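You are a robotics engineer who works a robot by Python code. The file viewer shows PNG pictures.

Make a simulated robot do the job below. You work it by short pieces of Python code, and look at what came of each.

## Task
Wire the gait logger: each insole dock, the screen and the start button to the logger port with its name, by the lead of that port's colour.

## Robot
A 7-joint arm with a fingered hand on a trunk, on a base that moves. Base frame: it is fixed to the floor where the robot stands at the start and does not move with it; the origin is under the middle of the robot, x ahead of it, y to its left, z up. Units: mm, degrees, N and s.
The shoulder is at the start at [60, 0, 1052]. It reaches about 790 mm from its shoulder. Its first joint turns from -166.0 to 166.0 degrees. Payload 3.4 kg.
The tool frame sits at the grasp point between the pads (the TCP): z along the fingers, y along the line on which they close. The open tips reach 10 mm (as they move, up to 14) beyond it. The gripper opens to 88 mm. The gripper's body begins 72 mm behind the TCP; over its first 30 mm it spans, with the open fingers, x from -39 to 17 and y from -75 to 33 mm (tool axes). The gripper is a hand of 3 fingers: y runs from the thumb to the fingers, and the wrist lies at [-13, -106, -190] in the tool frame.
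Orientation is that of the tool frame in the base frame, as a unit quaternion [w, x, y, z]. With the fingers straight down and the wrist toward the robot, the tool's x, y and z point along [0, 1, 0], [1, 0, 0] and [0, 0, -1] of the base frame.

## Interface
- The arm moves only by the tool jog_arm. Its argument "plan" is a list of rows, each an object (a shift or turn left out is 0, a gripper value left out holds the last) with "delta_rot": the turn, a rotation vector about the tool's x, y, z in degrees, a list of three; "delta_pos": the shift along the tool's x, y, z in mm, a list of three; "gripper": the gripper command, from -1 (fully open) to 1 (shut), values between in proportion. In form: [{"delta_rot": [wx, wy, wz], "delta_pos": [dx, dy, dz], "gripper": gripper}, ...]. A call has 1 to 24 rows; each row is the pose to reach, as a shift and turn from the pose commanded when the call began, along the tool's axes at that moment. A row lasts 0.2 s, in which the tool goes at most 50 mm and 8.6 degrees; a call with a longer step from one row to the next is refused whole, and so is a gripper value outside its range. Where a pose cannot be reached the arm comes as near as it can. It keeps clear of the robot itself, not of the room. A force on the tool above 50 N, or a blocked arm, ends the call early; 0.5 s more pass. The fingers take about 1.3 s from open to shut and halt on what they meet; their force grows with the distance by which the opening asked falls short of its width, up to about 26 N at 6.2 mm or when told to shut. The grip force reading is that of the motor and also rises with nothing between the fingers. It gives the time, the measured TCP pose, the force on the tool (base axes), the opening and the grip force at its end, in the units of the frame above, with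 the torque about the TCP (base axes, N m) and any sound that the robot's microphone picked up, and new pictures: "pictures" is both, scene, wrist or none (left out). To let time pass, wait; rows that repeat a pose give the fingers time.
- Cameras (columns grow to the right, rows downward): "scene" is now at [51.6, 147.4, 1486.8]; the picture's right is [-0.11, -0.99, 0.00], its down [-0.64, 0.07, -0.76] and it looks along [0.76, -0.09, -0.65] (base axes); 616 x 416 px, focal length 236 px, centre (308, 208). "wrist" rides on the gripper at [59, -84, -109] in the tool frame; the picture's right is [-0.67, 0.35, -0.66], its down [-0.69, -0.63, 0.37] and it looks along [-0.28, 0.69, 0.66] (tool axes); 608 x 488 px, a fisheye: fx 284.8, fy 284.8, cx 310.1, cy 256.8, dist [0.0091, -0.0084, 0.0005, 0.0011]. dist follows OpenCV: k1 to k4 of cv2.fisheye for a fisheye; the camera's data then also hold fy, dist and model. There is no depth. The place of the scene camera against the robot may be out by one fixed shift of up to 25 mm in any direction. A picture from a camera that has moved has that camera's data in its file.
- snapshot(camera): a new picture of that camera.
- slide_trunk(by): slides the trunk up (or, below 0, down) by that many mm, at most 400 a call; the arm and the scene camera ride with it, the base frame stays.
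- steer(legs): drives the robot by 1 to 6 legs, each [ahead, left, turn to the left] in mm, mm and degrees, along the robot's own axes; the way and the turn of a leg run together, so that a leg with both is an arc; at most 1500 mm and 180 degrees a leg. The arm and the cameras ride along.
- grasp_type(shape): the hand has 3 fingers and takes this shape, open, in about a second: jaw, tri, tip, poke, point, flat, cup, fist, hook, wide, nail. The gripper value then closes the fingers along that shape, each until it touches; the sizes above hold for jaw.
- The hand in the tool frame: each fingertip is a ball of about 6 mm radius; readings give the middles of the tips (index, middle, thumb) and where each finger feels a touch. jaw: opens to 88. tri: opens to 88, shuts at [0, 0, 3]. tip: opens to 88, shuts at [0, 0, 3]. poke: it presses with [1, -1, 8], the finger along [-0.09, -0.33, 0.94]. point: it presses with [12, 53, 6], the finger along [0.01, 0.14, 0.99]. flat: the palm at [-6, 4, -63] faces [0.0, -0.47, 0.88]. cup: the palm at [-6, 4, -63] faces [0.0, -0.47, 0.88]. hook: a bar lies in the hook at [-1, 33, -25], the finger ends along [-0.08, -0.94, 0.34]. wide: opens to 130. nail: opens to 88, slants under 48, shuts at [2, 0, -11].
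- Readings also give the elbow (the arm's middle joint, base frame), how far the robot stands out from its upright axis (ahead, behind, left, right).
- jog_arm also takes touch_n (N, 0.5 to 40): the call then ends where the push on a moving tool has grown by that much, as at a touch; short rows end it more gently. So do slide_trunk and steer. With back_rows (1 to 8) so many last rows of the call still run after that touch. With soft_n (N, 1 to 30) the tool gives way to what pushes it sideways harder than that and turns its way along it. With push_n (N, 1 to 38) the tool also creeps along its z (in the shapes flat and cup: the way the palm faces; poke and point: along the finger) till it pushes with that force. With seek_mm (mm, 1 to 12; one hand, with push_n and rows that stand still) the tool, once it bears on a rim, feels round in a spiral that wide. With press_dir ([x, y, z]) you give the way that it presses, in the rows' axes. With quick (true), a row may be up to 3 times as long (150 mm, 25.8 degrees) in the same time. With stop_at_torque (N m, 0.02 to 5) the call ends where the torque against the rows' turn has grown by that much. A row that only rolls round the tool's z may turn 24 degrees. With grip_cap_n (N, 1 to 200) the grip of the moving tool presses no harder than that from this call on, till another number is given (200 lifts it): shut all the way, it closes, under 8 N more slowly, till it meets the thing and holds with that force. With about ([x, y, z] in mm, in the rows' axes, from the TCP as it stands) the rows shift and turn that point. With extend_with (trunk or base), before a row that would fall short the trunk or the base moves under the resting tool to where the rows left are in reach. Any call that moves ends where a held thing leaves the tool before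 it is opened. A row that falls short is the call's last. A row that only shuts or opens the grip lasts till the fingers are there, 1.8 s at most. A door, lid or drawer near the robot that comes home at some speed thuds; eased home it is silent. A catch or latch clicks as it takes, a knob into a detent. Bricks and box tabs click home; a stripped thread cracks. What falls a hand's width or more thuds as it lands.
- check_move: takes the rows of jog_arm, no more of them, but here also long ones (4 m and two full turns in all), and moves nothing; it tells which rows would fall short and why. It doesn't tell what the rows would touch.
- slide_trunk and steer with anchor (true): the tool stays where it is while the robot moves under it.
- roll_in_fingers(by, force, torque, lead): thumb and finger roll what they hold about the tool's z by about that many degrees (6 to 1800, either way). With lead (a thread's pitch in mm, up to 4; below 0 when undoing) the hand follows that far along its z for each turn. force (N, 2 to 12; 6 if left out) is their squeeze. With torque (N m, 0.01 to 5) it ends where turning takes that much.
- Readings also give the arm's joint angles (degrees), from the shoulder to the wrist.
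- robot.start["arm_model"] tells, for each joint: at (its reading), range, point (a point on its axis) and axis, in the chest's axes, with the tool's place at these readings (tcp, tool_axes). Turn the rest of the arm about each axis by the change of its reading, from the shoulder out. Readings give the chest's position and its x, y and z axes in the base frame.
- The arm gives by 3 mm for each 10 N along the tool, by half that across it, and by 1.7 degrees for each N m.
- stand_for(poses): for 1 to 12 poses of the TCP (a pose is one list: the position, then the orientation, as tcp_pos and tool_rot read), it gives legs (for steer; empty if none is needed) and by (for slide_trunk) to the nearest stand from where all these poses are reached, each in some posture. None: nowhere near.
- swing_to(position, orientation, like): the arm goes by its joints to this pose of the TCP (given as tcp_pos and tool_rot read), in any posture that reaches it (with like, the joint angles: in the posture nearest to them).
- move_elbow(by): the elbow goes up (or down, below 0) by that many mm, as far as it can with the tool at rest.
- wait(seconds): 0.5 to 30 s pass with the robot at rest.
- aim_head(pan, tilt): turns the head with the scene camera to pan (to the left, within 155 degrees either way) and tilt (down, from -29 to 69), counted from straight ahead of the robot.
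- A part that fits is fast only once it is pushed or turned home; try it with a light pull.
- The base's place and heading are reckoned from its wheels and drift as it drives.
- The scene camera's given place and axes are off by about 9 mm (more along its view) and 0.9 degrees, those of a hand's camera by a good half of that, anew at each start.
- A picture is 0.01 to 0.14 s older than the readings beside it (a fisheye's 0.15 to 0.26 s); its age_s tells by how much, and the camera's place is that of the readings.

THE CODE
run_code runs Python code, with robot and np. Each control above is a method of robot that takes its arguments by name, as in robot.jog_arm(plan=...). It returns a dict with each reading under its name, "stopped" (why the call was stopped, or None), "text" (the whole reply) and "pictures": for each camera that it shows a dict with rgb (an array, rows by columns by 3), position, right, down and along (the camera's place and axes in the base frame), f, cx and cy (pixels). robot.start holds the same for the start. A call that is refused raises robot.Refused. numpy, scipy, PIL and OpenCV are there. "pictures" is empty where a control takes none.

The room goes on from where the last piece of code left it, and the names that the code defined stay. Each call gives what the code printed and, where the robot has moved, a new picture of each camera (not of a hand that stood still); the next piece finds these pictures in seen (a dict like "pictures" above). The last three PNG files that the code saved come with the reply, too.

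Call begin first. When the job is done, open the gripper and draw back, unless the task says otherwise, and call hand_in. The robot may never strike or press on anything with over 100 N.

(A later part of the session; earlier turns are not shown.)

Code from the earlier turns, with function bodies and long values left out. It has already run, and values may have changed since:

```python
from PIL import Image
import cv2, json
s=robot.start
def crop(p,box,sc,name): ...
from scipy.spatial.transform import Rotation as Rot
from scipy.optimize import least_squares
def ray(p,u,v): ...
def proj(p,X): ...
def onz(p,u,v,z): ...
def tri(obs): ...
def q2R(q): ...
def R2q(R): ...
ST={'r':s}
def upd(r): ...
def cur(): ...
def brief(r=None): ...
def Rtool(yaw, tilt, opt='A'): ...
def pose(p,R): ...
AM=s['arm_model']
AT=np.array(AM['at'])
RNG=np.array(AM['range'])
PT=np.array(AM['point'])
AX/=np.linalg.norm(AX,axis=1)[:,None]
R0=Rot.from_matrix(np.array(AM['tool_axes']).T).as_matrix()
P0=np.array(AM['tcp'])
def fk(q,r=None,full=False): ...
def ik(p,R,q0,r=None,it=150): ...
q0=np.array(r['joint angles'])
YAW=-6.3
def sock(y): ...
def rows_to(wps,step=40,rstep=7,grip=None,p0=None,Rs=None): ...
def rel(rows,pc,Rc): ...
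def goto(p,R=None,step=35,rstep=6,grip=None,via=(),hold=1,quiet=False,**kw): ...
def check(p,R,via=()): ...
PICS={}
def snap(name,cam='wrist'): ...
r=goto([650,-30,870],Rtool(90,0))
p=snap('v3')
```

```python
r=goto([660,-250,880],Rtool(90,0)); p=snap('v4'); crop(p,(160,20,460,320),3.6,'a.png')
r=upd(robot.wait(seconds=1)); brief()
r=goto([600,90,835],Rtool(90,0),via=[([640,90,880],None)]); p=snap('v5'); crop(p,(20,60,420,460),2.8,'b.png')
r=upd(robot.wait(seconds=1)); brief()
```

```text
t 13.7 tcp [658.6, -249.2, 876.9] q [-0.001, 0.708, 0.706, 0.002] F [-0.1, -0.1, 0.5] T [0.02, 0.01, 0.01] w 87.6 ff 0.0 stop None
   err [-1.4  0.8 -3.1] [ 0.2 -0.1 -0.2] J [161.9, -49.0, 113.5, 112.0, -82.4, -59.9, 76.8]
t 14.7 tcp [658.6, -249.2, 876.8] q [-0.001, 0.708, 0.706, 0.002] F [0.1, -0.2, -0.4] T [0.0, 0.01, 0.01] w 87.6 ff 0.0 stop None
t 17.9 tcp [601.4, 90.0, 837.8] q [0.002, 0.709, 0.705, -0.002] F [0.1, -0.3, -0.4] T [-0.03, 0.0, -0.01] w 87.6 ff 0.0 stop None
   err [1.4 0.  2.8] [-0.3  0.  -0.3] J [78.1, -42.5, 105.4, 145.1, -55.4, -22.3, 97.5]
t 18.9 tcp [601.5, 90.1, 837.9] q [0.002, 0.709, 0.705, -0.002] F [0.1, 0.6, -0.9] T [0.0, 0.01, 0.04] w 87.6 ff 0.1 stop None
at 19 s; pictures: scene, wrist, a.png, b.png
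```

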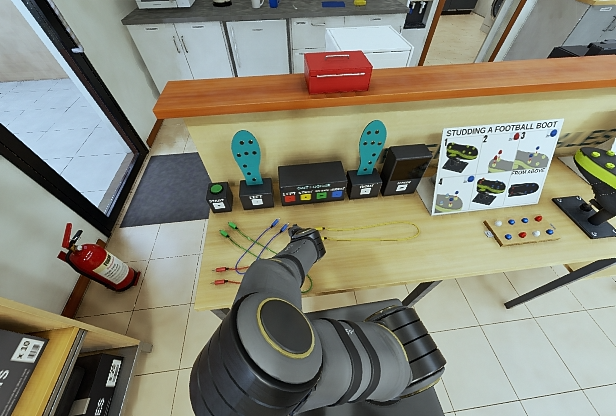

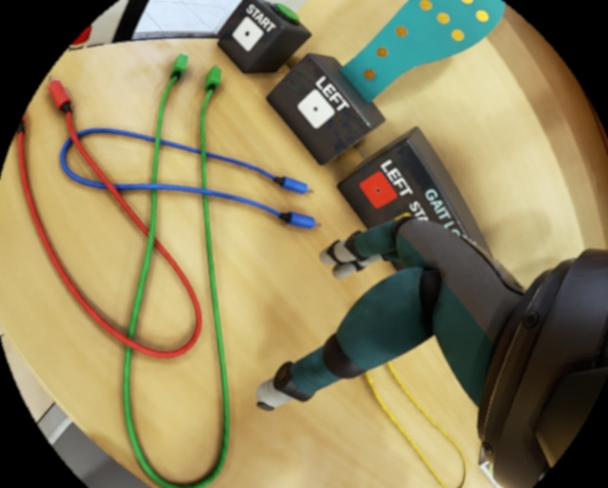

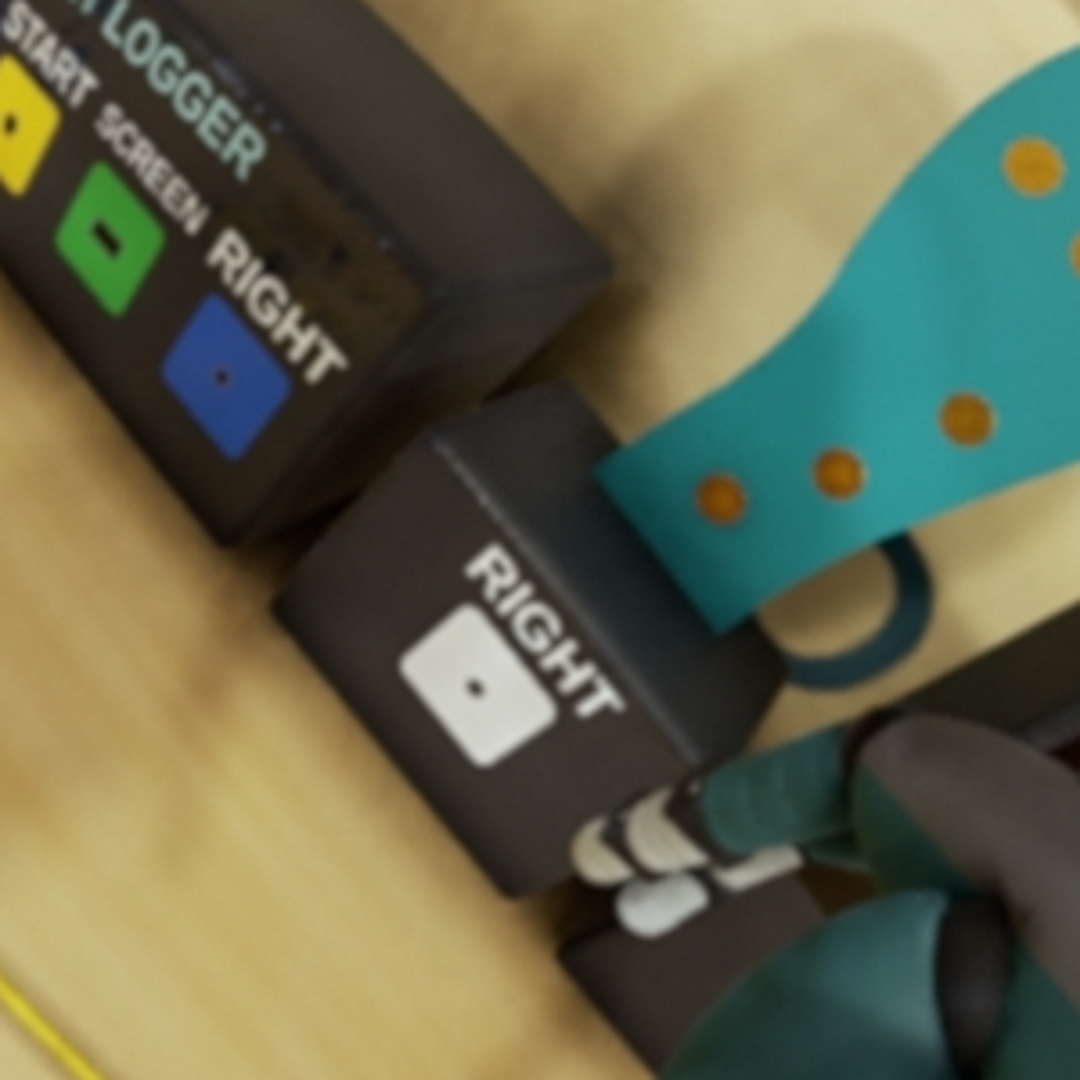

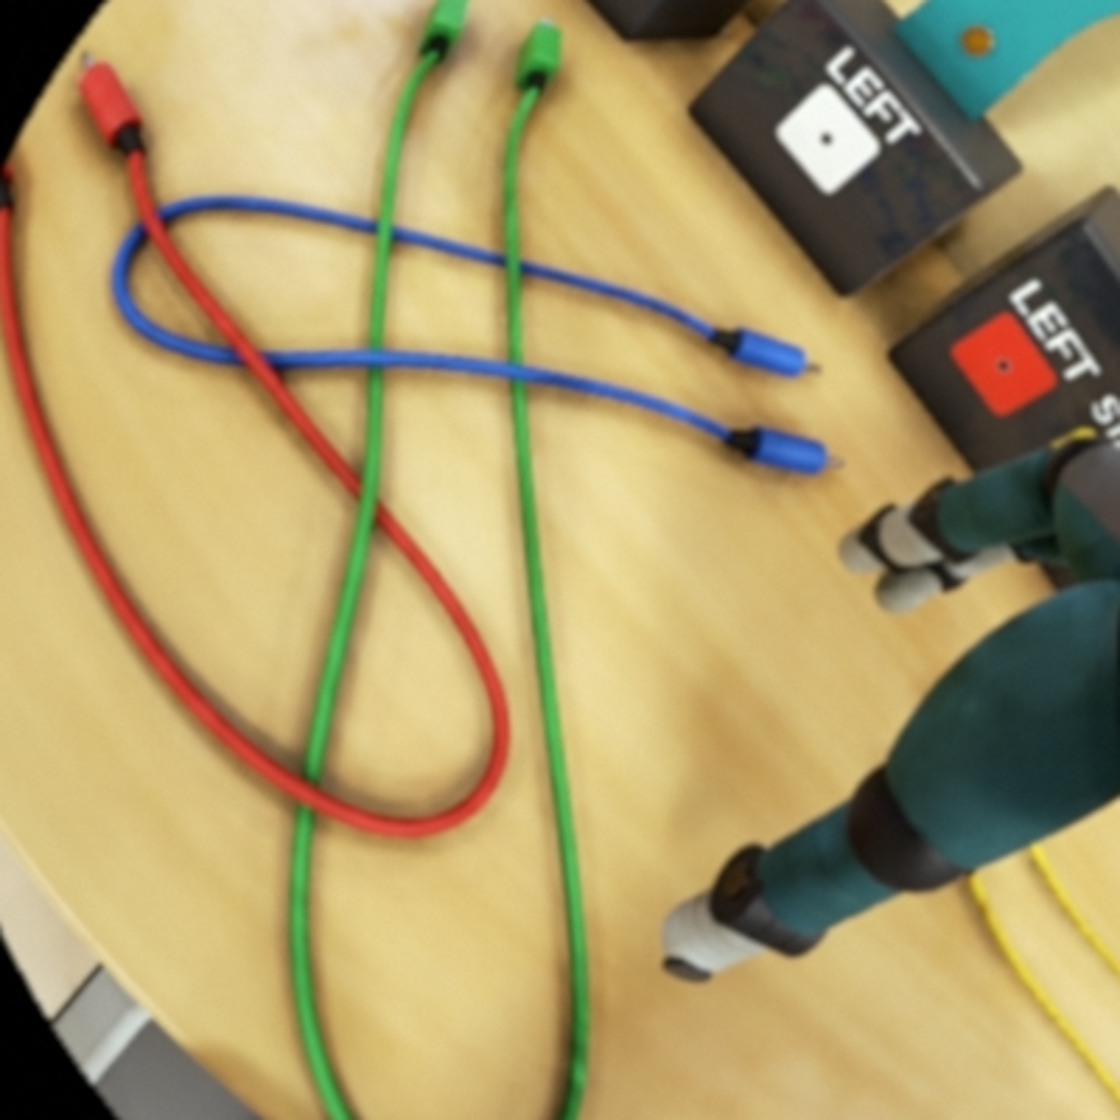

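```python
def hole(p,u,v,rad=4):
    g=np.asarray(p['rgb']).astype(float).max(2)
    for it in range(3):
        x0,y0=int(round(u-.5)),int(round(v-.5)); R_=rad+2
        w=g[y0-R_:y0+R_+1,x0-R_:x0+R_+1]
        yy,xx=np.mgrid[y0-R_:y0+R_+1,x0-R_:x0+R_+1]+.5
        m=np.hypot(xx-u,yy-v)<=rad
        bg=np.percentile(w[m],80); d=np.clip(bg-w-0.25*(bg-w[m].min()),0,None)*m
        u,v=(d*xx).sum()/d.sum(),(d*yy).sum()/d.sum()
    return float(u),float(v)
OBS=[]
def addobs(pic,name,u,v,rad=4,ref=True):
    if ref: u,v=hole(PICS[pic],u,v,rad)
    OBS.append((pic,name,u,v)); return u,v
def cc(box,sc,x,y): return box[0]+x/sc,box[1]+y/sc
addobs('r1','dStart',*cc((100,100),3.5,877,271))
addobs('v2','dStart',*cc((60,60),2.8,528,74)); addobs('v2','dLeft',*cc((60,60),2.8,734,322))
for n,xy in dict(dLeft=(407,20),lLeft=(585,230),lStart=(685,352),lScr=(782,477),lRight=(872,598)).items(): addobs('v3',n,*cc((60,60),2.8,*xy),rad=7 if n=='lScr' else 4)
for n,xy in dict(lStart=(10,125),lScr=(107,238),lRight=(222,377),dRight=(476,688)).items(): addobs('v4',n,*cc((160,20),3.6,*xy),rad=7 if n=='lScr' else 4)
addobs('v5','dStart',247,34);addobs('v5','dLeft',316,109.5);addobs('v5','lLeft',378.3,190.5)
addobs('v3','dScr',458,398,rad=4)
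def triall():
    out={}
    for n in sorted(set(o[1] for o in OBS)):
        ob=[(PICS[o[0]],o[2],o[3]) for o in OBS if o[1]==n]
        if len(ob)>1: out[n]=tri(ob); print(n,out[n])
    return out
T=triall()
for k,p in PICS.items():
    R=p['R']; print(k,R.T@(p['position']-p['tcp']),(R.T@np.array([p['right'],p['down'],p['along']]).T).T.round(3).tolist(),p['age_s'])
```

```text
dLeft (array([828.21, 174.78, 818.26]), [0.5, 0.8, 0.6])
dStart (array([850.19, 309.3 , 816.09]), [1.4, 0.9, 0.5])
lLeft (array([808.78,  58.48, 820.04]), [0.7, 0.7])
lRight (array([ 794.5 , -116.52,  814.78]), [2.0, 2.0])
lScr (array([803.4 , -58.09, 814.36]), [2.1, 2.1])
lStart (array([812.08,   0.7 , 814.05]), [2.0, 2.0])
r1 [  58.76  -83.49 -108.5 ] [[-0.67, 0.351, -0.654], [-0.687, -0.628, 0.366], [-0.282, 0.694, 0.662]] 0.227
v2 [  58.18  -82.77 -110.54] [[-0.67, 0.349, -0.655], [-0.685, -0.63, 0.366], [-0.285, 0.694, 0.661]] 0.234
v3 [  58.49  -84.77 -107.84] [[-0.671, 0.35, -0.654], [-0.685, -0.63, 0.366], [-0.284, 0.693, 0.662]] 0.226
v4 [  59.13  -83.01 -110.27] [[-0.67, 0.35, -0.655], [-0.686, -0.63, 0.365], [-0.285, 0.693, 0.662]] 0.217
v5 [  59.21  -83.34 -109.64] [[-0.669, 0.348, -0.657], [-0.687, -0.628, 0.366], [-0.285, 0.696, 0.659]] 0.218
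at 19 s; pictures: none, as the robot has not moved
```

```python
CMD={}
CMD['p'],CMD['R']=cur()
def blend(a):
    pm,Rm=cur()
    CMD['p']=CMD['p']+a*(pm-CMD['p']); CMD['R']=Rot.from_rotvec(a*Rot.from_matrix(Rm@CMD['R'].T).as_rotvec()).as_matrix()@CMD['R']
def sync(): CMD['p'],CMD['R']=cur()
def jog(rows,grip=None,a=0.0,**kw):
    plan=rel(rows,CMD['p'],CMD['R'])
    if grip is not None:
        gs=grip if np.ndim(grip) else [grip]*len(plan)
        for x,g in zip(plan,gs): x['gripper']=float(g)
    r=upd(robot.jog_arm(plan=plan,**kw))
    if r['stopped'] or 'push_n' in kw or 'soft_n' in kw or np.linalg.norm(np.array(r['tcp_pos'])-rows[-1][0])>8: sync()
    else:
        CMD['p'],CMD['R']=rows[-1][0].copy(),rows[-1][1].copy(); blend(a)
    return r
def goto(p,R=None,step=35,rstep=6,grip=None,via=(),hold=1,quiet=False,a=None,**kw):
    p=np.array(p,float)
    if a is None: a=0.3 if np.linalg.norm(p-CMD['p'])>60 else 0.0
    rows=rows_to(list(via)+[(p,R)],step,rstep,p0=CMD['p'],Rs=CMD['R'])
    rows+= [rows[-1]]*hold; Rf=rows[-1][1]
    while rows:
        ch,rows=rows[:24],rows[24:]
        r=jog(ch,grip,a if not rows else 0,**kw)
        if r['stopped']: break
        if np.linalg.norm(np.array(r['tcp_pos'])-ch[-1][0])>8: print('SHORT',r['text']); break
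    if not quiet:
        pc,Rc=cur(); brief()
        print('   err',(pc-p).round(1),np.degrees(Rot.from_matrix(Rc@Rf.T).as_rotvec()).round(1),'J',r['joint angles'],'elb',r['elbow'])
    return r
def check(p,R,via=()):
    rows=rows_to(list(via)+[(p,R)],80,20,p0=CMD['p'],Rs=CMD['R'])
    t=robot.check_move(plan=rel(rows[:24],CMD['p'],CMD['R']))['text']; print(t); return t
def snap(name,cam='wrist'):
    if cam=='wrist': upd(robot.wait(seconds=0.5))
    p=robot.snapshot(camera=cam)['pictures'][cam]; p['tcp'],p['R']=cur(); p['cp'],p['cR']=CMD['p'].copy(),CMD['R'].copy(); PICS[name]=p; return p
check([700,-20,880],Rtool(YAW,15),via=[([640,60,890],None)])
r=goto([700,-20,880],Rtool(YAW,15),via=[([640,60,890],None)])
p=snap('v6'); crop(p,(100,0,500,400),2.8,'a.png')
```

```text
every row is in reach
fingertips at the last pose, as now bent (base frame): [[700.0, -69.0, 876.0], [686.0, -68.0, 871.0], [705.0, 30.0, 876.0]]
t 24.4 tcp [700.9, -20.2, 877.0] q [0.007, 0.99, -0.054, 0.128] F [-0.2, 0.1, 0.3] T [0.02, -0.02, 0.0] w 87.6 ff 0.1 stop None
   err [ 0.9 -0.2 -3. ] [0.  0.3 0.1] J [106.5, -54.1, 113.4, 108.4, 12.4, 44.4, 105.8] elb [386.1, 181.3, 1192.1]
at 25 s; pictures: scene, wrist, a.png
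```

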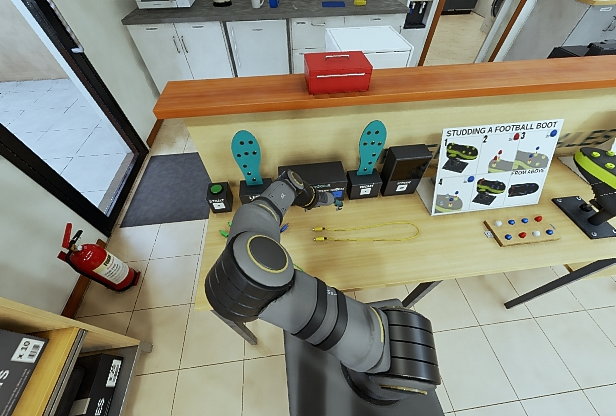

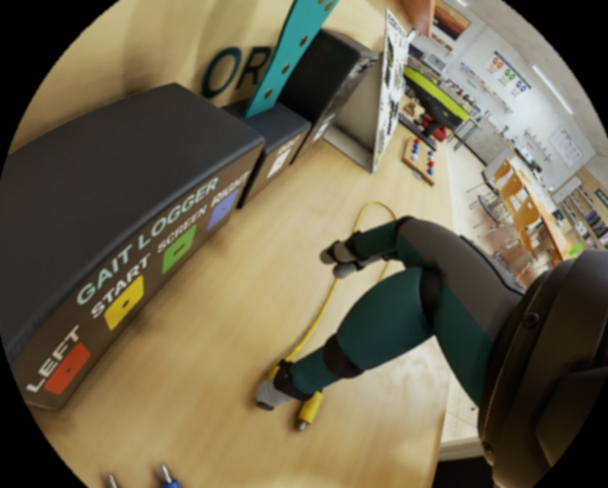

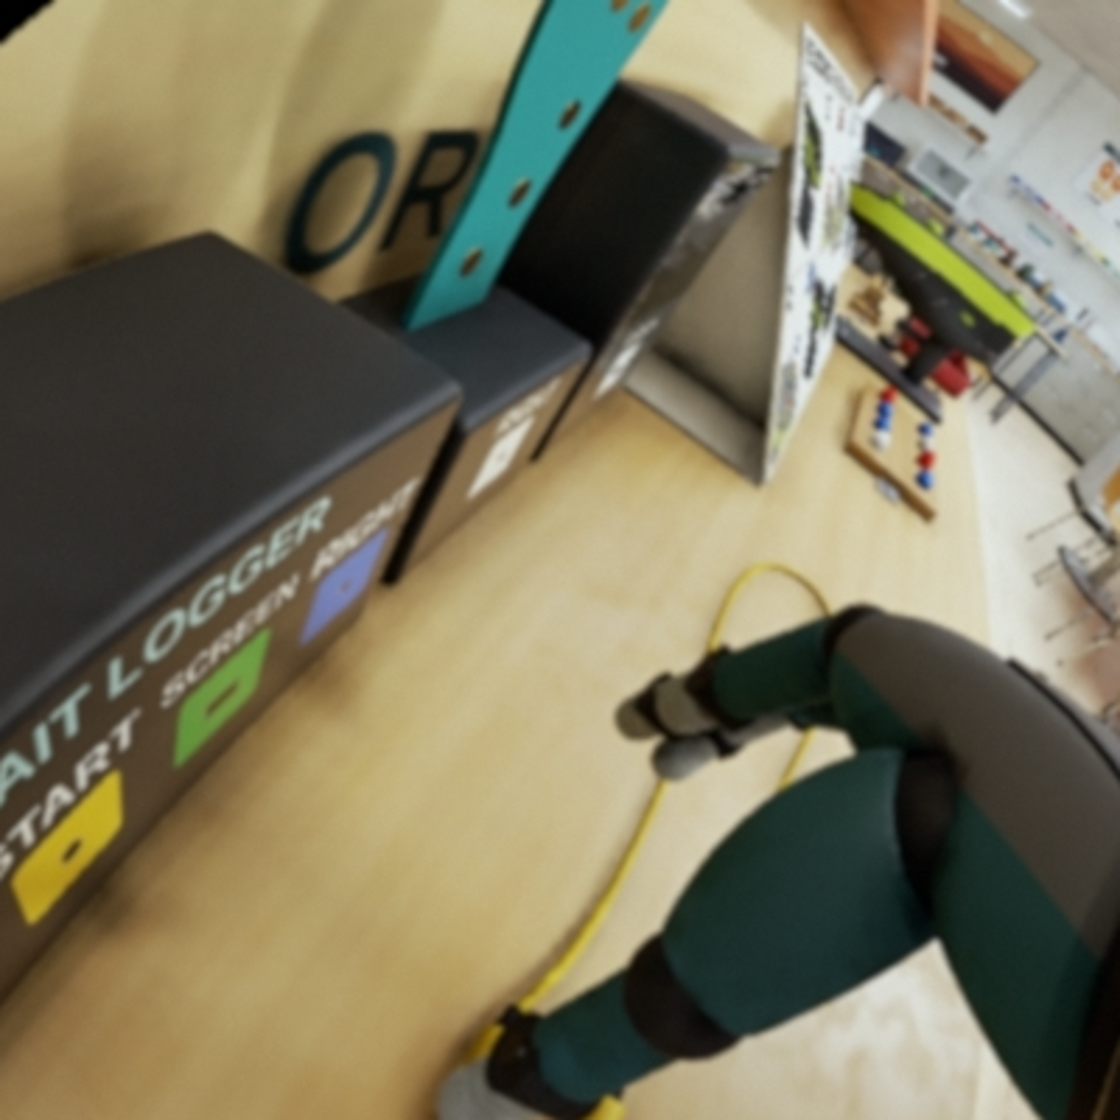

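```python
views=[('v7',[690,-120,850],Rtool(YAW,40)),('v8',[690,-300,860],Rtool(20,35)),('v9',[690,-400,870],Rtool(50,10)),('v10',[700,-130,860],Rtool(50,10)),('v11',[700,100,860],Rtool(40,25)),('v12',[720,230,870],Rtool(55,10))]
for n,pp,RR in views:
    t=check(pp,RR)
    if 'every row is in reach' in t:
        r=goto(pp,RR); snap(n)
        if r['stopped']: break
def sheet(names,fn,cols=3,sc=1.0):
    ims=[Image.fromarray(PICS[n]['rgb']) for n in names if n in PICS]
    w,h=int(ims[0].width*sc),int(ims[0].height*sc); rows=(len(ims)+cols-1)//cols
    o=Image.new('RGB',(w*cols,h*rows))
    for i,im in enumerate(ims): o.paste(im.resize((w,h),Image.BICUBIC),((i%cols)*w,(i//cols)*h))
    o.save(fn)
sheet([v[0] for v in views],'a.png')
```

```text
every row is in reach
fingertips at the last pose, as now bent (base frame): [[689.0, -169.0, 849.0], [679.0, -169.0, 839.0], [696.0, -70.0, 847.0]]
t 26.5 tcp [689.1, -119.2, 848.3] q [0.019, 0.938, -0.05, 0.341] F [0.3, -0.8, 0.0] T [0.0, 0.0, -0.01] w 87.6 ff 0.1 stop None
   err [-0.9  0.8 -1.7] [-0.1  0.   0.2] J [109.8, -59.5, 115.5, 130.6, 21.9, 0.0, 111.9] elb [401.5, 187.1, 1172.9]
every row is in reach
fingertips at the last pose, as now bent (base frame): [[712.0, -344.0, 858.0], [702.0, -348.0, 850.0], [674.0, -252.0, 857.0]]
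t 28.9 tcp [693.1, -300.1, 858.5] q [-0.052, 0.939, 0.166, 0.298] F [0.4, -0.4, -0.5] T [0.01, 0.01, -0.01] w 87.6 ff 0.1 stop None
   err [ 3.1 -0.1 -1.5] [ 0.  -0.2  0. ] J [163.9, -52.5, 122.1, 116.6, -45.9, -39.2, 122.0] elb [489.6, 0.3, 1195.6]
would fall short: row 2 (row 2: joint 1, 2 at its end (1 is at the shoulder); short by 54.0 mm and 20.0 degrees; another posture of the arm reaches the last pose; with extend_with the robot looks for a place from which the rows are in reach)
fingertips at the last pose, as now bent (base frame): [[730.0, -427.0, 866.0], [722.0, -438.0, 863.0], [651.0, -367.0, 867.0]]
every row is in reach
fingertips at the last pose, as now bent (base frame): [[740.0, -157.0, 857.0], [732.0, -168.0, 854.0], [661.0, -97.0, 857.0]]
t 31.4 tcp [701.0, -131.7, 860.8] q [-0.037, 0.902, 0.424, 0.079] F [-0.1, 0.5, 0.3] T [0.0, 0.04, -0.02] w 87.6 ff 0.1 stop None
   err [ 1.  -1.7  0.8] [-0.  -0.   0.4] J [130.5, -44.7, 113.6, 124.5, -73.3, -25.3, 123.0] elb [434.1, 104.4, 1226.9]
every row is in reach
fingertips at the last pose, as now bent (base frame): [[734.0, 67.0, 859.0], [726.0, 58.0, 852.0], [667.0, 140.0, 858.0]]
t 34.0 tcp [697.9, 101.8, 857.8] q [-0.073, 0.918, 0.333, 0.202] F [-0.2, -0.3, 0.2] T [0.04, 0.03, 0.01] w 87.6 ff 0.1 stop None
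   err [-2.1  1.8 -2.2] [-0.1  0.1 -0.1] J [95.0, -39.6, 121.6, 127.4, -46.9, 3.0, 140.7] elb [336.8, 163.8, 1240.1]
every row is in reach
fingertips at the last pose, as now bent (base frame): [[762.0, 207.0, 869.0], [756.0, 195.0, 865.0], [678.0, 259.0, 869.0]]
t 35.9 tcp [717.7, 232.4, 869.0] q [-0.04, 0.884, 0.459, 0.079] F [0.6, 0.1, -0.5] T [0.03, 0.02, 0.02] w 87.6 ff 0.1 stop None
   err [-2.3  2.4 -1. ] [ 0.1 -0.2 -0.1] J [109.9, -39.7, 147.9, 98.8, -27.8, 30.7, 102.2] elb [369.7, 153.3, 1235.1]
at 36 s; pictures: scene, wrist, a.png
```

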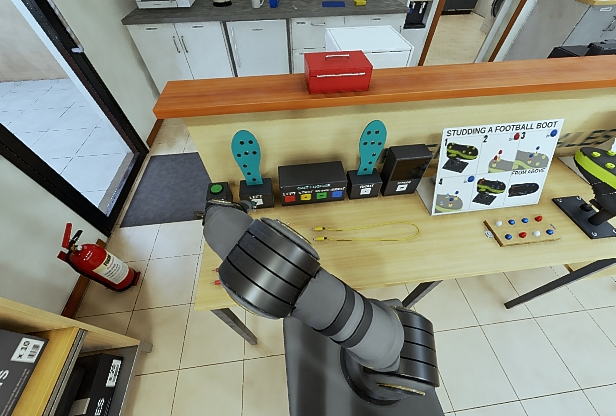

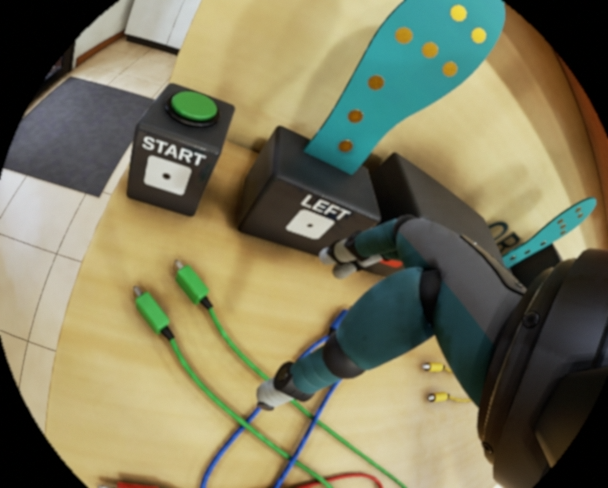

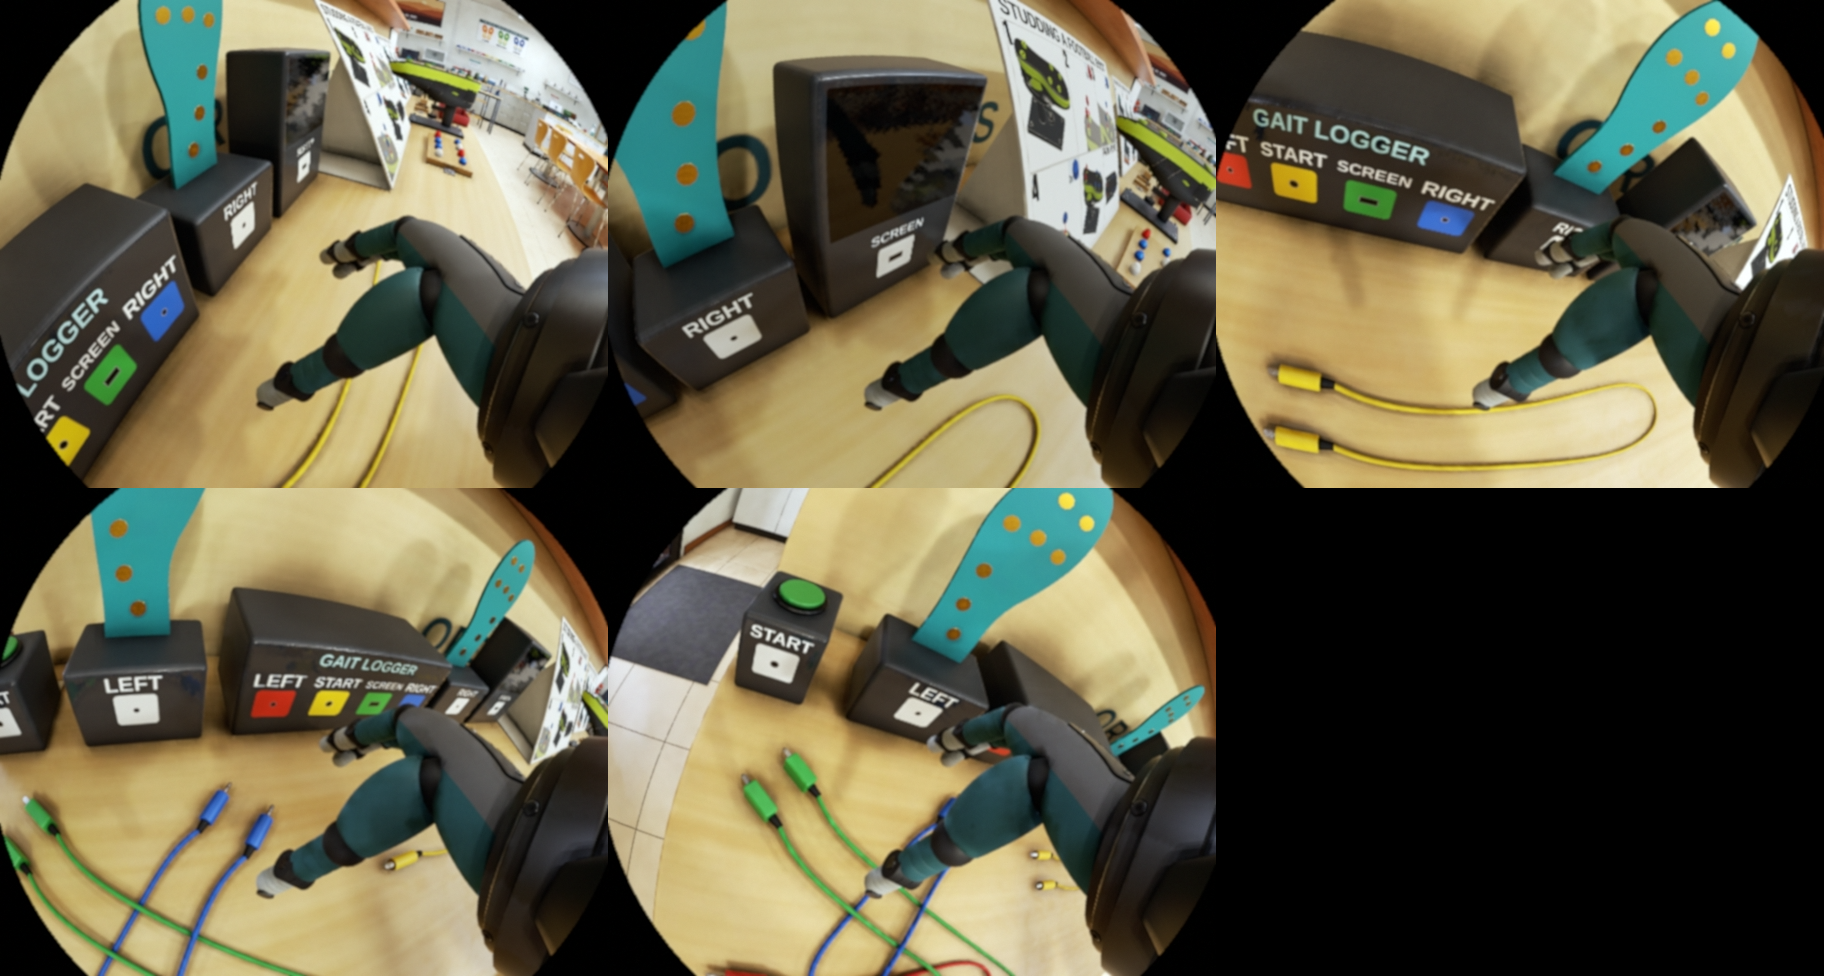

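```python
for k,p in PICS.items():
    if 'cp' in p:
        R=p['cR']; Rc=np.array([p['right'],p['down'],p['along']]).T
        print(k,R.T@(p['position']-p['cp']),p['R'].T@(p['position']-p['tcp']),np.degrees(Rot.from_matrix(R.T@Rc).as_rotvec()),np.degrees(Rot.from_matrix(p['R'].T@Rc).as_rotvec()))
new={'v6':dict(lLeft=(70,369),lStart=(125.5,304),lScr=(179.5,251),lRight=(223.5,208.5)),
'v7':dict(lStart=(63,444),lScr=(112,377),lRight=(164,312),dRight=(244,226)),
'v8':dict(dRight=(734-608,338),dScr=(896-608,258)),
'v10':dict(lLeft=(1230-1216,170),lStart=(1294-1216,184),lScr=(1369-1216,200),lRight=(1445-1216,219)),
'v11':dict(dLeft=(137,710-488),lLeft=(273,704-488),lStart=(329,703-488),lScr=(375,704-488),dRight=(459,706-488),dScr=(497,709-488)),
'v12':dict(dStart=(166.5,175.5),dLeft=(310,225))}
for pic,d in new.items():
    for n,uv in d.items():
        rad={'lScr':9,'dScr':9}.get(n,4)
        if pic=='v11' and n in('dRight','dScr'): rad=3
        if pic=='v11' and n=='lScr': rad=7
        o=addobs(pic,n,*uv,rad=rad); 
        if np.hypot(o[0]-uv[0],o[1]-uv[1])>1.5: print('moved',pic,n,uv,o)
def gold(p,u,v,rad=9):
    im=p['rgb'].astype(float); x0,y0=int(u),int(v)
    w=im[max(0,y0-rad):y0+rad+1,x0-rad:x0+rad+1]; yy,xx=np.mgrid[max(0,y0-rad):y0+rad+1,x0-rad:x0+rad+1]+.5
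    m=((w[...,0]-w[...,2])>0)&(np.hypot(xx-u,yy-v)<=rad)
    return float(xx[m].mean()),float(yy[m].mean())
G={'v2':dict(iL1=cc((60,60),2.8,891,208),iL2=cc((60,60),2.8,930,143),iL3=cc((60,60),2.8,990,80)),
'v4':dict(iR1=cc((160,20),3.6,721,498),iR2=cc((160,20),3.6,839,474),iR3=cc((160,20),3.6,966,420)),
'v5':dict(iL1=(369,75),iL2=(382,52),iL3=(402,32)),
'v7':dict(iR1=(196,150),iR2=(199,113),iR3=(202,73)),
'v8':dict(iR1=(76,223),iR2=(79,174),iR3=(76,113)),
'v10':dict(iR1=(378,166),iR2=(411,150),iR3=(443,127)),
'v11':dict(iL1=(138,120),iL2=(124,85),iL3=(119,40)),
'v12':dict(iL1=(346,146),iL2=(355,116),iL3=(376,82))}
for pic,d in G.items():
    for n,uv in d.items():
        u,v=gold(PICS[pic],*uv,rad=14 if pic=='v8' else (11 if pic=='v11' else 9)); OBS.append((pic,n,u,v))
def camR(p): return Rot.from_matrix(np.array([p['right'],p['down'],p['along']]).T).as_matrix()
def adj(p,cal,d=np.zeros(6)):
    Rc=camR(p); q=dict(p)
    q['position']=np.array(p['position'])+Rc@cal[:3]+d[:3]
    R=Rot.from_rotvec(np.radians(d[3:])).as_matrix()@Rc@Rot.from_rotvec(np.radians(cal[3:6])).as_matrix()
    q['right'],q['down'],q['along']=R.T
    return q
def BA(verbose=True,sp=0.8,sr=0.15):
    names=sorted(n for n in set(o[1] for o in OBS) if sum(o[1]==n for o in OBS)>1); pics=sorted(set(o[0] for o in OBS))
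    X0=np.array([tri([(PICS[o[0]],o[2],o[3]) for o in OBS if o[1]==n])[0] for n in names])
    ob=[o for o in OBS if o[1] in names]
    def f(x):
        cal=x[:6];X=x[6:6+3*len(names)].reshape(-1,3);D=x[6+3*len(names):].reshape(-1,6)
        cams={k:adj(PICS[k],cal,D[i]) for i,k in enumerate(pics)}
        res=[(proj(cams[o[0]],X[names.index(o[1])])-o[2:4])/0.4 for o in ob]
        return np.r_[np.concatenate(res),cal[:3]/5,cal[3:]/0.6,(D[:,:3]/sp).ravel(),(D[:,3:]/sr).ravel()]
    sol=least_squares(f,np.r_[np.zeros(6),X0.ravel(),np.zeros(6*len(pics))],loss='soft_l1',f_scale=2)
    x=sol.x; cov=np.linalg.inv(sol.jac.T@sol.jac); sd=np.sqrt(np.diag(cov))
    X=dict(zip(names,x[6:6+3*len(names)].reshape(-1,3))); D=dict(zip(pics,x[6+3*len(names):].reshape(-1,6)))
    if verbose:
        print('cal',x[:6],'sd',sd[:6])
        for i,n in enumerate(names): print(n,X[n],sd[6+3*i:9+3*i])
        for k in pics: print(k,D[k])
        rr=sol.fun[:2*len(ob)].reshape(-1,2)*0.4; print('rms',np.sqrt((rr**2).mean()),[(o[0],o[1],r_.round(1)) for o,r_ in zip(ob,rr) if np.abs(r_).max()>1])
    return x[:6],X,D
CAL,XS,DS=BA()
```

```text
v6 [  58.09  -85.25 -108.61] [  57.83  -85.31 -111.05] [-41.58  46.86 130.71] [-41.41  46.95 130.84]
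v7 [  58.34  -85.39 -109.84] [  59.91  -84.72 -110.45] [-41.49  46.75 130.61] [-41.54  46.77 130.73]
v8 [  61.07  -82.7  -107.99] [  60.16  -83.41 -110.17] [-41.35  46.94 130.85] [-41.51  46.83 130.82]
v10 [  57.77  -82.94 -109.09] [  58.09  -84.09 -108.58] [-41.39  47.06 130.66] [-41.54  47.05 130.87]
v11 [  58.13  -86.49 -108.92] [  58.65  -84.69 -110.32] [-41.71  46.76 130.81] [-41.5   46.77 130.83]
v12 [  60.79  -85.9  -107.69] [  60.27  -83.45 -108.52] [-41.46  46.93 130.84] [-41.5   46.78 130.74]
moved v6 lLeft (70, 369) (68.87078651685393, 370.362524785195)
moved v6 lScr (179.5, 251) (184.80185641696434, 256.9757257131358)
moved v8 dScr (288, 258) (287.56002769582756, 256.55954602926124)
moved v11 dRight (459, 218) (457.51670146137786, 218.5417536534447)
moved v11 dScr (497, 221) (500.2424124156297, 223.83697598604155)
cal [ -3.91  -5.63 -10.7    0.5    0.09  -0.53] sd [1.02 1.14 2.27 0.14 0.15 0.16]
dLeft [825.54 186.89 824.64] [1.31 1.01 2.57]
dRight [ 774.23 -211.82  826.3 ] [1.08 0.89 2.48]
dScr [ 751.95 -346.82  831.6 ] [1.65 2.04 2.96]
dStart [843.64 321.33 823.69] [1.72 1.17 2.76]
iL1 [873.45 180.82 890.05] [1.61 1.07 2.61]
iL2 [874.71 192.91 920.3 ] [1.62 1.07 2.6 ]
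iL3 [875.4  198.94 955.37] [1.65 1.09 2.6 ]
iR1 [ 822.24 -218.16  891.53] [1.21 0.92 2.47]
iR2 [ 820.98 -230.2   921.66] [1.25 0.93 2.47]
iR3 [ 820.28 -236.23  956.96] [1.28 0.95 2.49]
lLeft [810.88  69.2  825.08] [1.01 0.92 2.44]
lRight [ 788.36 -104.54  825.88] [0.97 0.87 2.44]
lScr [795.04 -46.41 826.21] [1.01 0.88 2.48]
lStart [803.41  11.32 825.36] [0.94 0.9  2.44]
r1 [-0.11 -0.32 -0.09 -0.03  0.03 -0.07]
v10 [-0.14 -0.16  0.34 -0.02  0.01 -0.  ]
v11 [ 0.32  0.02  0.2  -0.08 -0.03  0.23]
v12 [-0.34  0.39  0.37  0.03 -0.02  0.01]
v2 [-0.3   0.14 -0.3  -0.07  0.08  0.05]
v3 [ 0.29 -0.12  1.43 -0.23 -0.2  -0.1 ]
v4 [-0.02  0.74  0.15  0.17 -0.02  0.1 ]
v5 [ 0.15 -0.13 -0.46  0.13  0.08 -0.08]
v6 [ 0.55  0.06 -0.55  0.02 -0.04  0.12]
v7 [ 0.18 -0.4  -0.23 -0.02 -0.03 -0.03]
v8 [-0.6  -0.16 -0.56  0.05  0.08 -0.17]
rms 0.773100922653123 [('v6', 'lScr', array([-4.3, -6.6])), ('v11', 'dScr', array([-1.1, -2.6]))]
at 36 s; pictures: none, as the robot has not moved
```

```python
OBS[:]=[o for o in OBS if (o[0],o[1]) not in [('v6','lScr'),('v11','dScr'),('v11','dRight'),('v6','lLeft')]]
CAL,XS,DS=BA()
r=goto([690,60,860],Rtool(70,0),quiet=True)
r=goto([625,70,830],Rtool(70,0),grip=0.3)
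def grip(g,n=3,**kw):
    r=jog([(CMD['p'],CMD['R'])]*n,g,**kw); return r
for g in (0.3,0.5,0.7):
    r=grip(g); print(g,r['gripper_width'],r['fingertips'],r['finger_force'])
p=snap('g07')
print(r['text'])
```

```text
cal [-3.95 -4.46 -9.14  0.58  0.02 -0.52] sd [1.04 1.15 2.23 0.15 0.15 0.15]
dLeft [825.52 186.33 823.24] [1.32 1.02 2.52]
dRight [ 774.3  -212.39  824.83] [1.11 0.9  2.44]
dScr [ 756.13 -351.47  825.41] [1.8  2.21 3.08]
dStart [843.5  320.65 822.4 ] [1.73 1.18 2.7 ]
iL1 [873.53 180.14 888.52] [1.62 1.08 2.55]
iL2 [874.76 192.19 918.77] [1.63 1.09 2.54]
iL3 [875.44 198.16 953.83] [1.66 1.1  2.54]
iR1 [ 822.35 -218.53  890.01] [1.22 0.92 2.42]
iR2 [ 821.02 -230.5   920.17] [1.25 0.93 2.42]
iR3 [ 820.23 -236.46  955.45] [1.28 0.95 2.43]
lLeft [810.3   68.79 823.75] [1.09 0.96 2.41]
lRight [ 788.18 -104.82  824.27] [0.95 0.86 2.39]
lScr [795.93 -46.84 823.72] [0.98 0.88 2.43]
lStart [803.07  11.05 823.75] [0.93 0.91 2.39]
r1 [-0.12 -0.39 -0.09 -0.03  0.03 -0.09]
v10 [-0.2   0.09  0.4  -0.04  0.01  0.04]
v11 [ 0.47  0.21  0.1  -0.04 -0.05  0.04]
v12 [-0.28  0.33  0.41  0.02 -0.02 -0.  ]
v2 [-0.37  0.12 -0.32 -0.06  0.08  0.05]
v3 [ 0.54 -0.5   0.85 -0.09 -0.19 -0.04]
v4 [-0.1   0.95  0.1   0.08 -0.    0.16]
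v5 [ 0.1  -0.12 -0.49  0.14  0.1  -0.09]
v6 [ 0.46  0.2  -0.34  0.07 -0.04  0.03]
v7 [-0.06 -0.33 -0.06 -0.02 -0.01 -0.04]
v8 [-0.4  -0.48 -0.51 -0.04  0.08 -0.05]
rms 0.07830621652584795 []
t 39.4 tcp [626.0, 69.6, 831.2] q [-0.002, 0.819, 0.574, 0.002] F [-0.8, 0.3, 0.1] T [-0.02, -0.01, -0.02] w 34.4 ff 16.2 stop None
   err [ 1.  -0.4  1.2] [ 0.3 -0.1  0. ] J [92.6, -34.1, 119.5, 138.6, -24.3, -2.2, 77.0] elb [327.2, 144.1, 1259.5]
0.3 29.9 [[3.4, 21.3, 3.5], [-8.8, 21.3, 2.5], [0.4, -22.5, 1.6]] 0.0
0.5 20.6 [[5.0, 17.1, 3.1], [-8.9, 16.9, 3.0], [-0.2, -17.9, 2.5]] 0.0
0.7 14.1 [[5.7, 12.0, 3.6], [-9.1, 11.9, 3.1], [0.1, -12.1, 1.3]] 0.1
time_s: 42.9
tcp_pos: [626.1, 69.6, 831.3]
tool_rot: [-0.001, 0.819, 0.574, 0.001]
ft_force: [0.3, -0.8, 0.0]
mean force: [0.04, 0.07, 0.0]
torque: [0.0, 0.01, -0.01]
gripper_width: 14.1
finger_force: 0.1
shape: jaw
fingertips: [[5.7, 12.0, 3.6], [-9.1, 11.9, 3.1], [0.1, -12.1, 1.3]]
joint angles: [92.6, -34.1, 119.6, 138.6, -24.3, -2.2, 77.0]
elbow: [327.2, 144.1, 1259.5]
joints allow a turn about the tool's z of: [180.0, -360.0]
trunk travel left (down, up): [-525.0, 65.0]
robot x, y, heading: [214.5, -1.8, -6.0]
stands out: [446.0, 263.0, 273.0, 268.0]
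chest position: [213.3, -0.5, 1051.6]
chest axes: [[0.9946, -0.1039, 0.0005], [0.1039, 0.9946, -0.001], [-0.0004, 0.001, 1.0]]
head pan, tilt: [-8.0, 52.0]
at 43 s; pictures: scene, wrist
```

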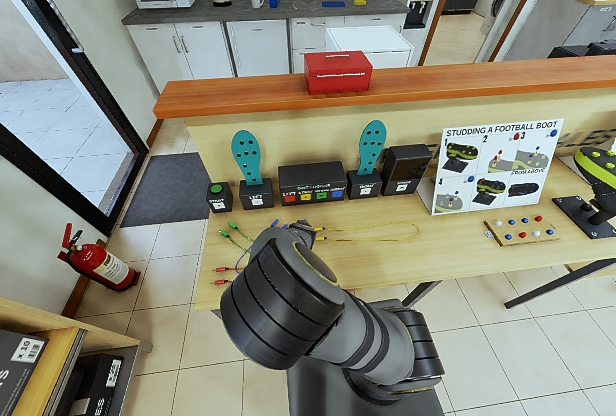

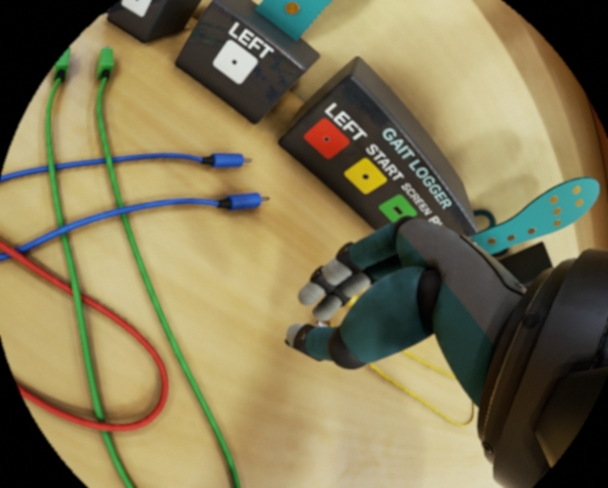

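```python
r=goto([625,70,806],None,step=10)
p0=CMD['p'].copy()
for k in range(22):
    r=jog([(p0+[0,0,-1.0*(k+1)],CMD['R'])]*3,touch_n=6)
    print(round(CMD['p'][2],1),r['tcp_pos'],r.get('mean force'),r['ft_force'],r['stopped'])
    if r['stopped'] or r['ft_force'][2]>2.5: break
print(r['text'])
p=snap('touch')
r=goto([625,70,830],None,step=10)
```

```text
t 44.5 tcp [623.6, 71.1, 804.6] q [-0.001, 0.819, 0.574, 0.001] F [0.7, 0.0, 0.0] T [0.0, 0.02, -0.01] w 14.7 ff 0.0 stop None
   err [-1.4  1.1 -1.4] [ 0.1 -0.   0. ] J [95.7, -40.3, 124.1, 137.6, -21.7, -6.4, 78.8] elb [339.3, 165.2, 1236.0]
805.0 [623.1, 70.5, 805.6] [0.05, 0.23, 0.1] [0.4, 0.9, -0.8] None
804.0 [624.4, 71.3, 802.1] [-0.05, 0.08, 0.05] [-0.2, 0.0, -0.4] None
803.0 [624.8, 71.0, 801.7] [-0.21, -0.02, -0.12] [-0.2, -0.3, -0.8] None
802.0 [622.8, 71.5, 800.4] [-0.29, 0.11, -0.26] [-0.8, -0.1, 0.8] None
801.0 [623.7, 72.5, 799.6] [0.29, -0.02, -0.06] [-0.9, -1.0, 0.3] None
800.0 [623.7, 72.4, 799.5] [-0.18, -0.23, 0.48] [0.0, -0.3, 0.0] None
799.0 [623.4, 70.6, 798.4] [0.0, 0.18, 0.09] [-0.4, 0.0, -0.6] None
798.0 [624.1, 70.5, 798.4] [0.01, 0.05, -0.1] [0.7, 0.4, -0.3] None
797.0 [624.5, 70.4, 796.0] [0.34, 0.07, -0.22] [0.0, 0.0, 0.5] None
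796.0 [625.7, 69.6, 794.8] [-0.26, -0.56, 0.08] [0.0, -0.5, 0.3] None
795.0 [625.4, 70.6, 793.0] [0.14, -0.04, -0.09] [0.8, -0.1, -0.6] None
794.0 [625.2, 70.3, 792.5] [0.12, 0.19, 0.17] [0.6, 0.2, 0.1] None
793.0 [624.9, 70.4, 793.8] [-0.09, 0.08, 0.34] [-0.2, 0.6, 0.7] None
792.0 [623.6, 71.4, 792.0] [-0.02, -0.02, -0.03] [-0.2, -0.4, -0.2] None
791.0 [624.0, 71.2, 791.6] [0.3, -0.13, -0.37] [0.1, 1.2, 0.5] None
790.0 [624.1, 70.5, 790.0] [0.51, 0.16, 2.31] [1.5, -0.4, 2.5] None
789.0 [623.9, 70.9, 789.3] [0.64, 0.0, 6.03] [-0.5, 0.4, 6.4] None
time_s: 58.9
tcp_pos: [623.9, 70.9, 789.3]
tool_rot: [-0.002, 0.819, 0.573, 0.003]
ft_force: [-0.5, 0.4, 6.4]
mean force: [0.64, 0.0, 6.03]
torque: [0.03, 0.12, 0.0]
gripper_width: 12.4
finger_force: 0.0
shape: jaw
fingertips: [[5.2, 13.2, 3.3], [-8.1, 13.6, 3.4], [0.0, -13.0, 3.6]]
touch: [-, -, [3.1, -15.0, 9.7]]
joint angles: [97.3, -44.2, 126.5, 136.9, -20.0, -9.2, 79.8]
elbow: [345.2, 178.4, 1224.4]
joints allow a turn about the tool's z of: [180.0, -360.0]
trunk travel left (down, up): [-525.0, 65.0]
robot x, y, heading: [214.5, -1.8, -6.0]
stands out: [445.0, 264.0, 273.0, 268.0]
chest position: [213.0, -1.3, 1051.4]
chest axes: [[0.9946, -0.1039, 0.001], [0.1039, 0.9946, -0.0009], [-0.0009, 0.001, 1.0]]
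head pan, tilt: [-8.0, 52.0]
t 60.9 tcp [623.8, 69.9, 828.9] q [-0.001, 0.819, 0.574, 0.002] F [0.7, 1.2, 0.3] T [0.0, 0.03, 0.0] w 13.1 ff 0.1 stop None
   err [-1.2 -0.1 -1.1] [ 0.1 -0.1  0. ] J [92.6, -34.3, 119.8, 138.6, -23.1, -2.3, 76.0] elb [322.3, 144.8, 1258.6]
at 61 s; pictures: scene, wrist
```

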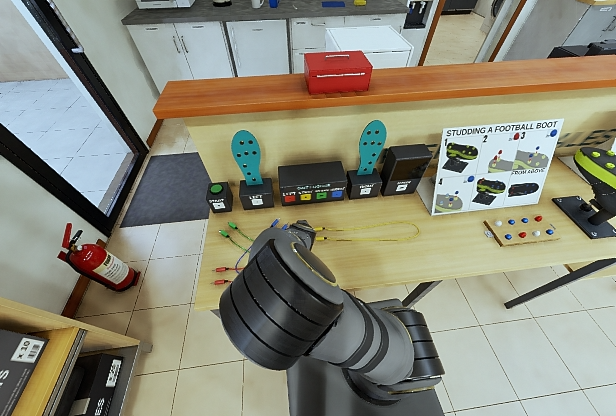

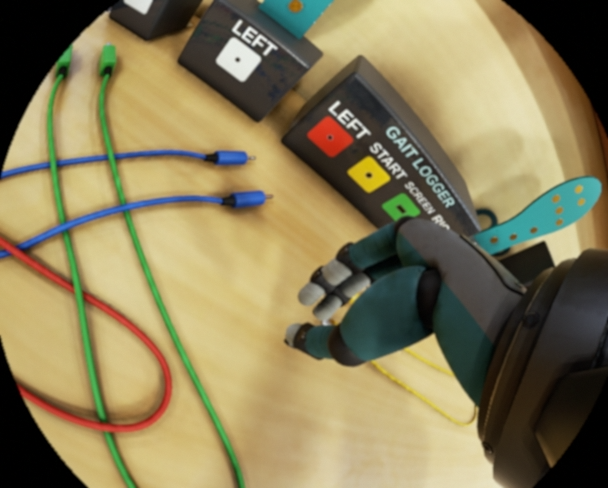

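```python
ZT=780.3
from PIL import ImageDraw
def C(name): return adj(PICS[name],CAL,DS.get(name,np.zeros(6))) if PICS[name].get('model')=='fisheye' else PICS[name]
def topview(cam,xr,yr,z,sc=4,grid=10,lab=50):
    # picture up = +x, left = +y
    H,W=int((xr[1]-xr[0])*sc),int((yr[1]-yr[0])*sc)
    X=xr[1]-(np.arange(H)+.5)/sc; Y=yr[1]-(np.arange(W)+.5)/sc
    P=np.stack([np.repeat(X[:,None],W,1),np.repeat(Y[None],H,0),np.full((H,W),z)],-1)
    uv=proj(cam,P).astype(np.float32)-0.5
    im=cv2.remap(np.ascontiguousarray(cam['rgb']).astype(np.uint8),uv[...,0],uv[...,1],cv2.INTER_CUBIC)
    im=Image.fromarray(im); d=ImageDraw.Draw(im)
    if grid:
      for x in range(int(np.ceil(xr[0]/grid))*grid,int(xr[1])+1,grid):
        for y in range(int(np.ceil(yr[0]/grid))*grid,int(yr[1])+1,grid):
            u,v=(yr[1]-y)*sc,(xr[1]-x)*sc; k=3 if (x%lab==0 and y%lab==0) else 1
            d.line([u-k,v,u+k,v],fill=(0,0,0)); d.line([u,v-k,u,v+k],fill=(0,0,0))
            if k==3: d.text((u+3,v+2),f'{x},{y}',fill=(0,0,0))
    return im
def hcat(ims,fn,cols=None):
    cols=cols or len(ims); w=max(i.width for i in ims);h=max(i.height for i in ims); rows=(len(ims)+cols-1)//cols
    o=Image.new('RGB',(w*cols,h*rows))
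    for i,im in enumerate(ims): o.paste(im,((i%cols)*w,(i//cols)*h))
    o.save(fn)
def cmask(rgb,col):
    h=cv2.cvtColor(np.ascontiguousarray(rgb).astype(np.uint8),cv2.COLOR_RGB2HSV).astype(int);H,S,V=h[...,0],h[...,1],h[...,2]
    if col=='r': return ((H<8)|(H>170))&(S>110)&(V>60)
    if col=='g': return (H>42)&(H<78)&(S>90)&(V>40)
    if col=='b': return (H>100)&(H<130)&(S>90)&(V>50)
    if col=='y': return (H>21)&(H<33)&(S>165)&(V>100)
hcat([topview(C(n),(690,780),(70,170),786,sc=5) for n in ('v3','v11','g07')]+[topview(C(n),(620,710),(-50,50),786.5,sc=5) for n in ('v3','v10','v2')],'a.png',3)
topview(C('v5'),(470,830),(20,400),783,sc=3,grid=50).save('b.png')
```

```text
at 61 s; pictures: a.png, b.png
```

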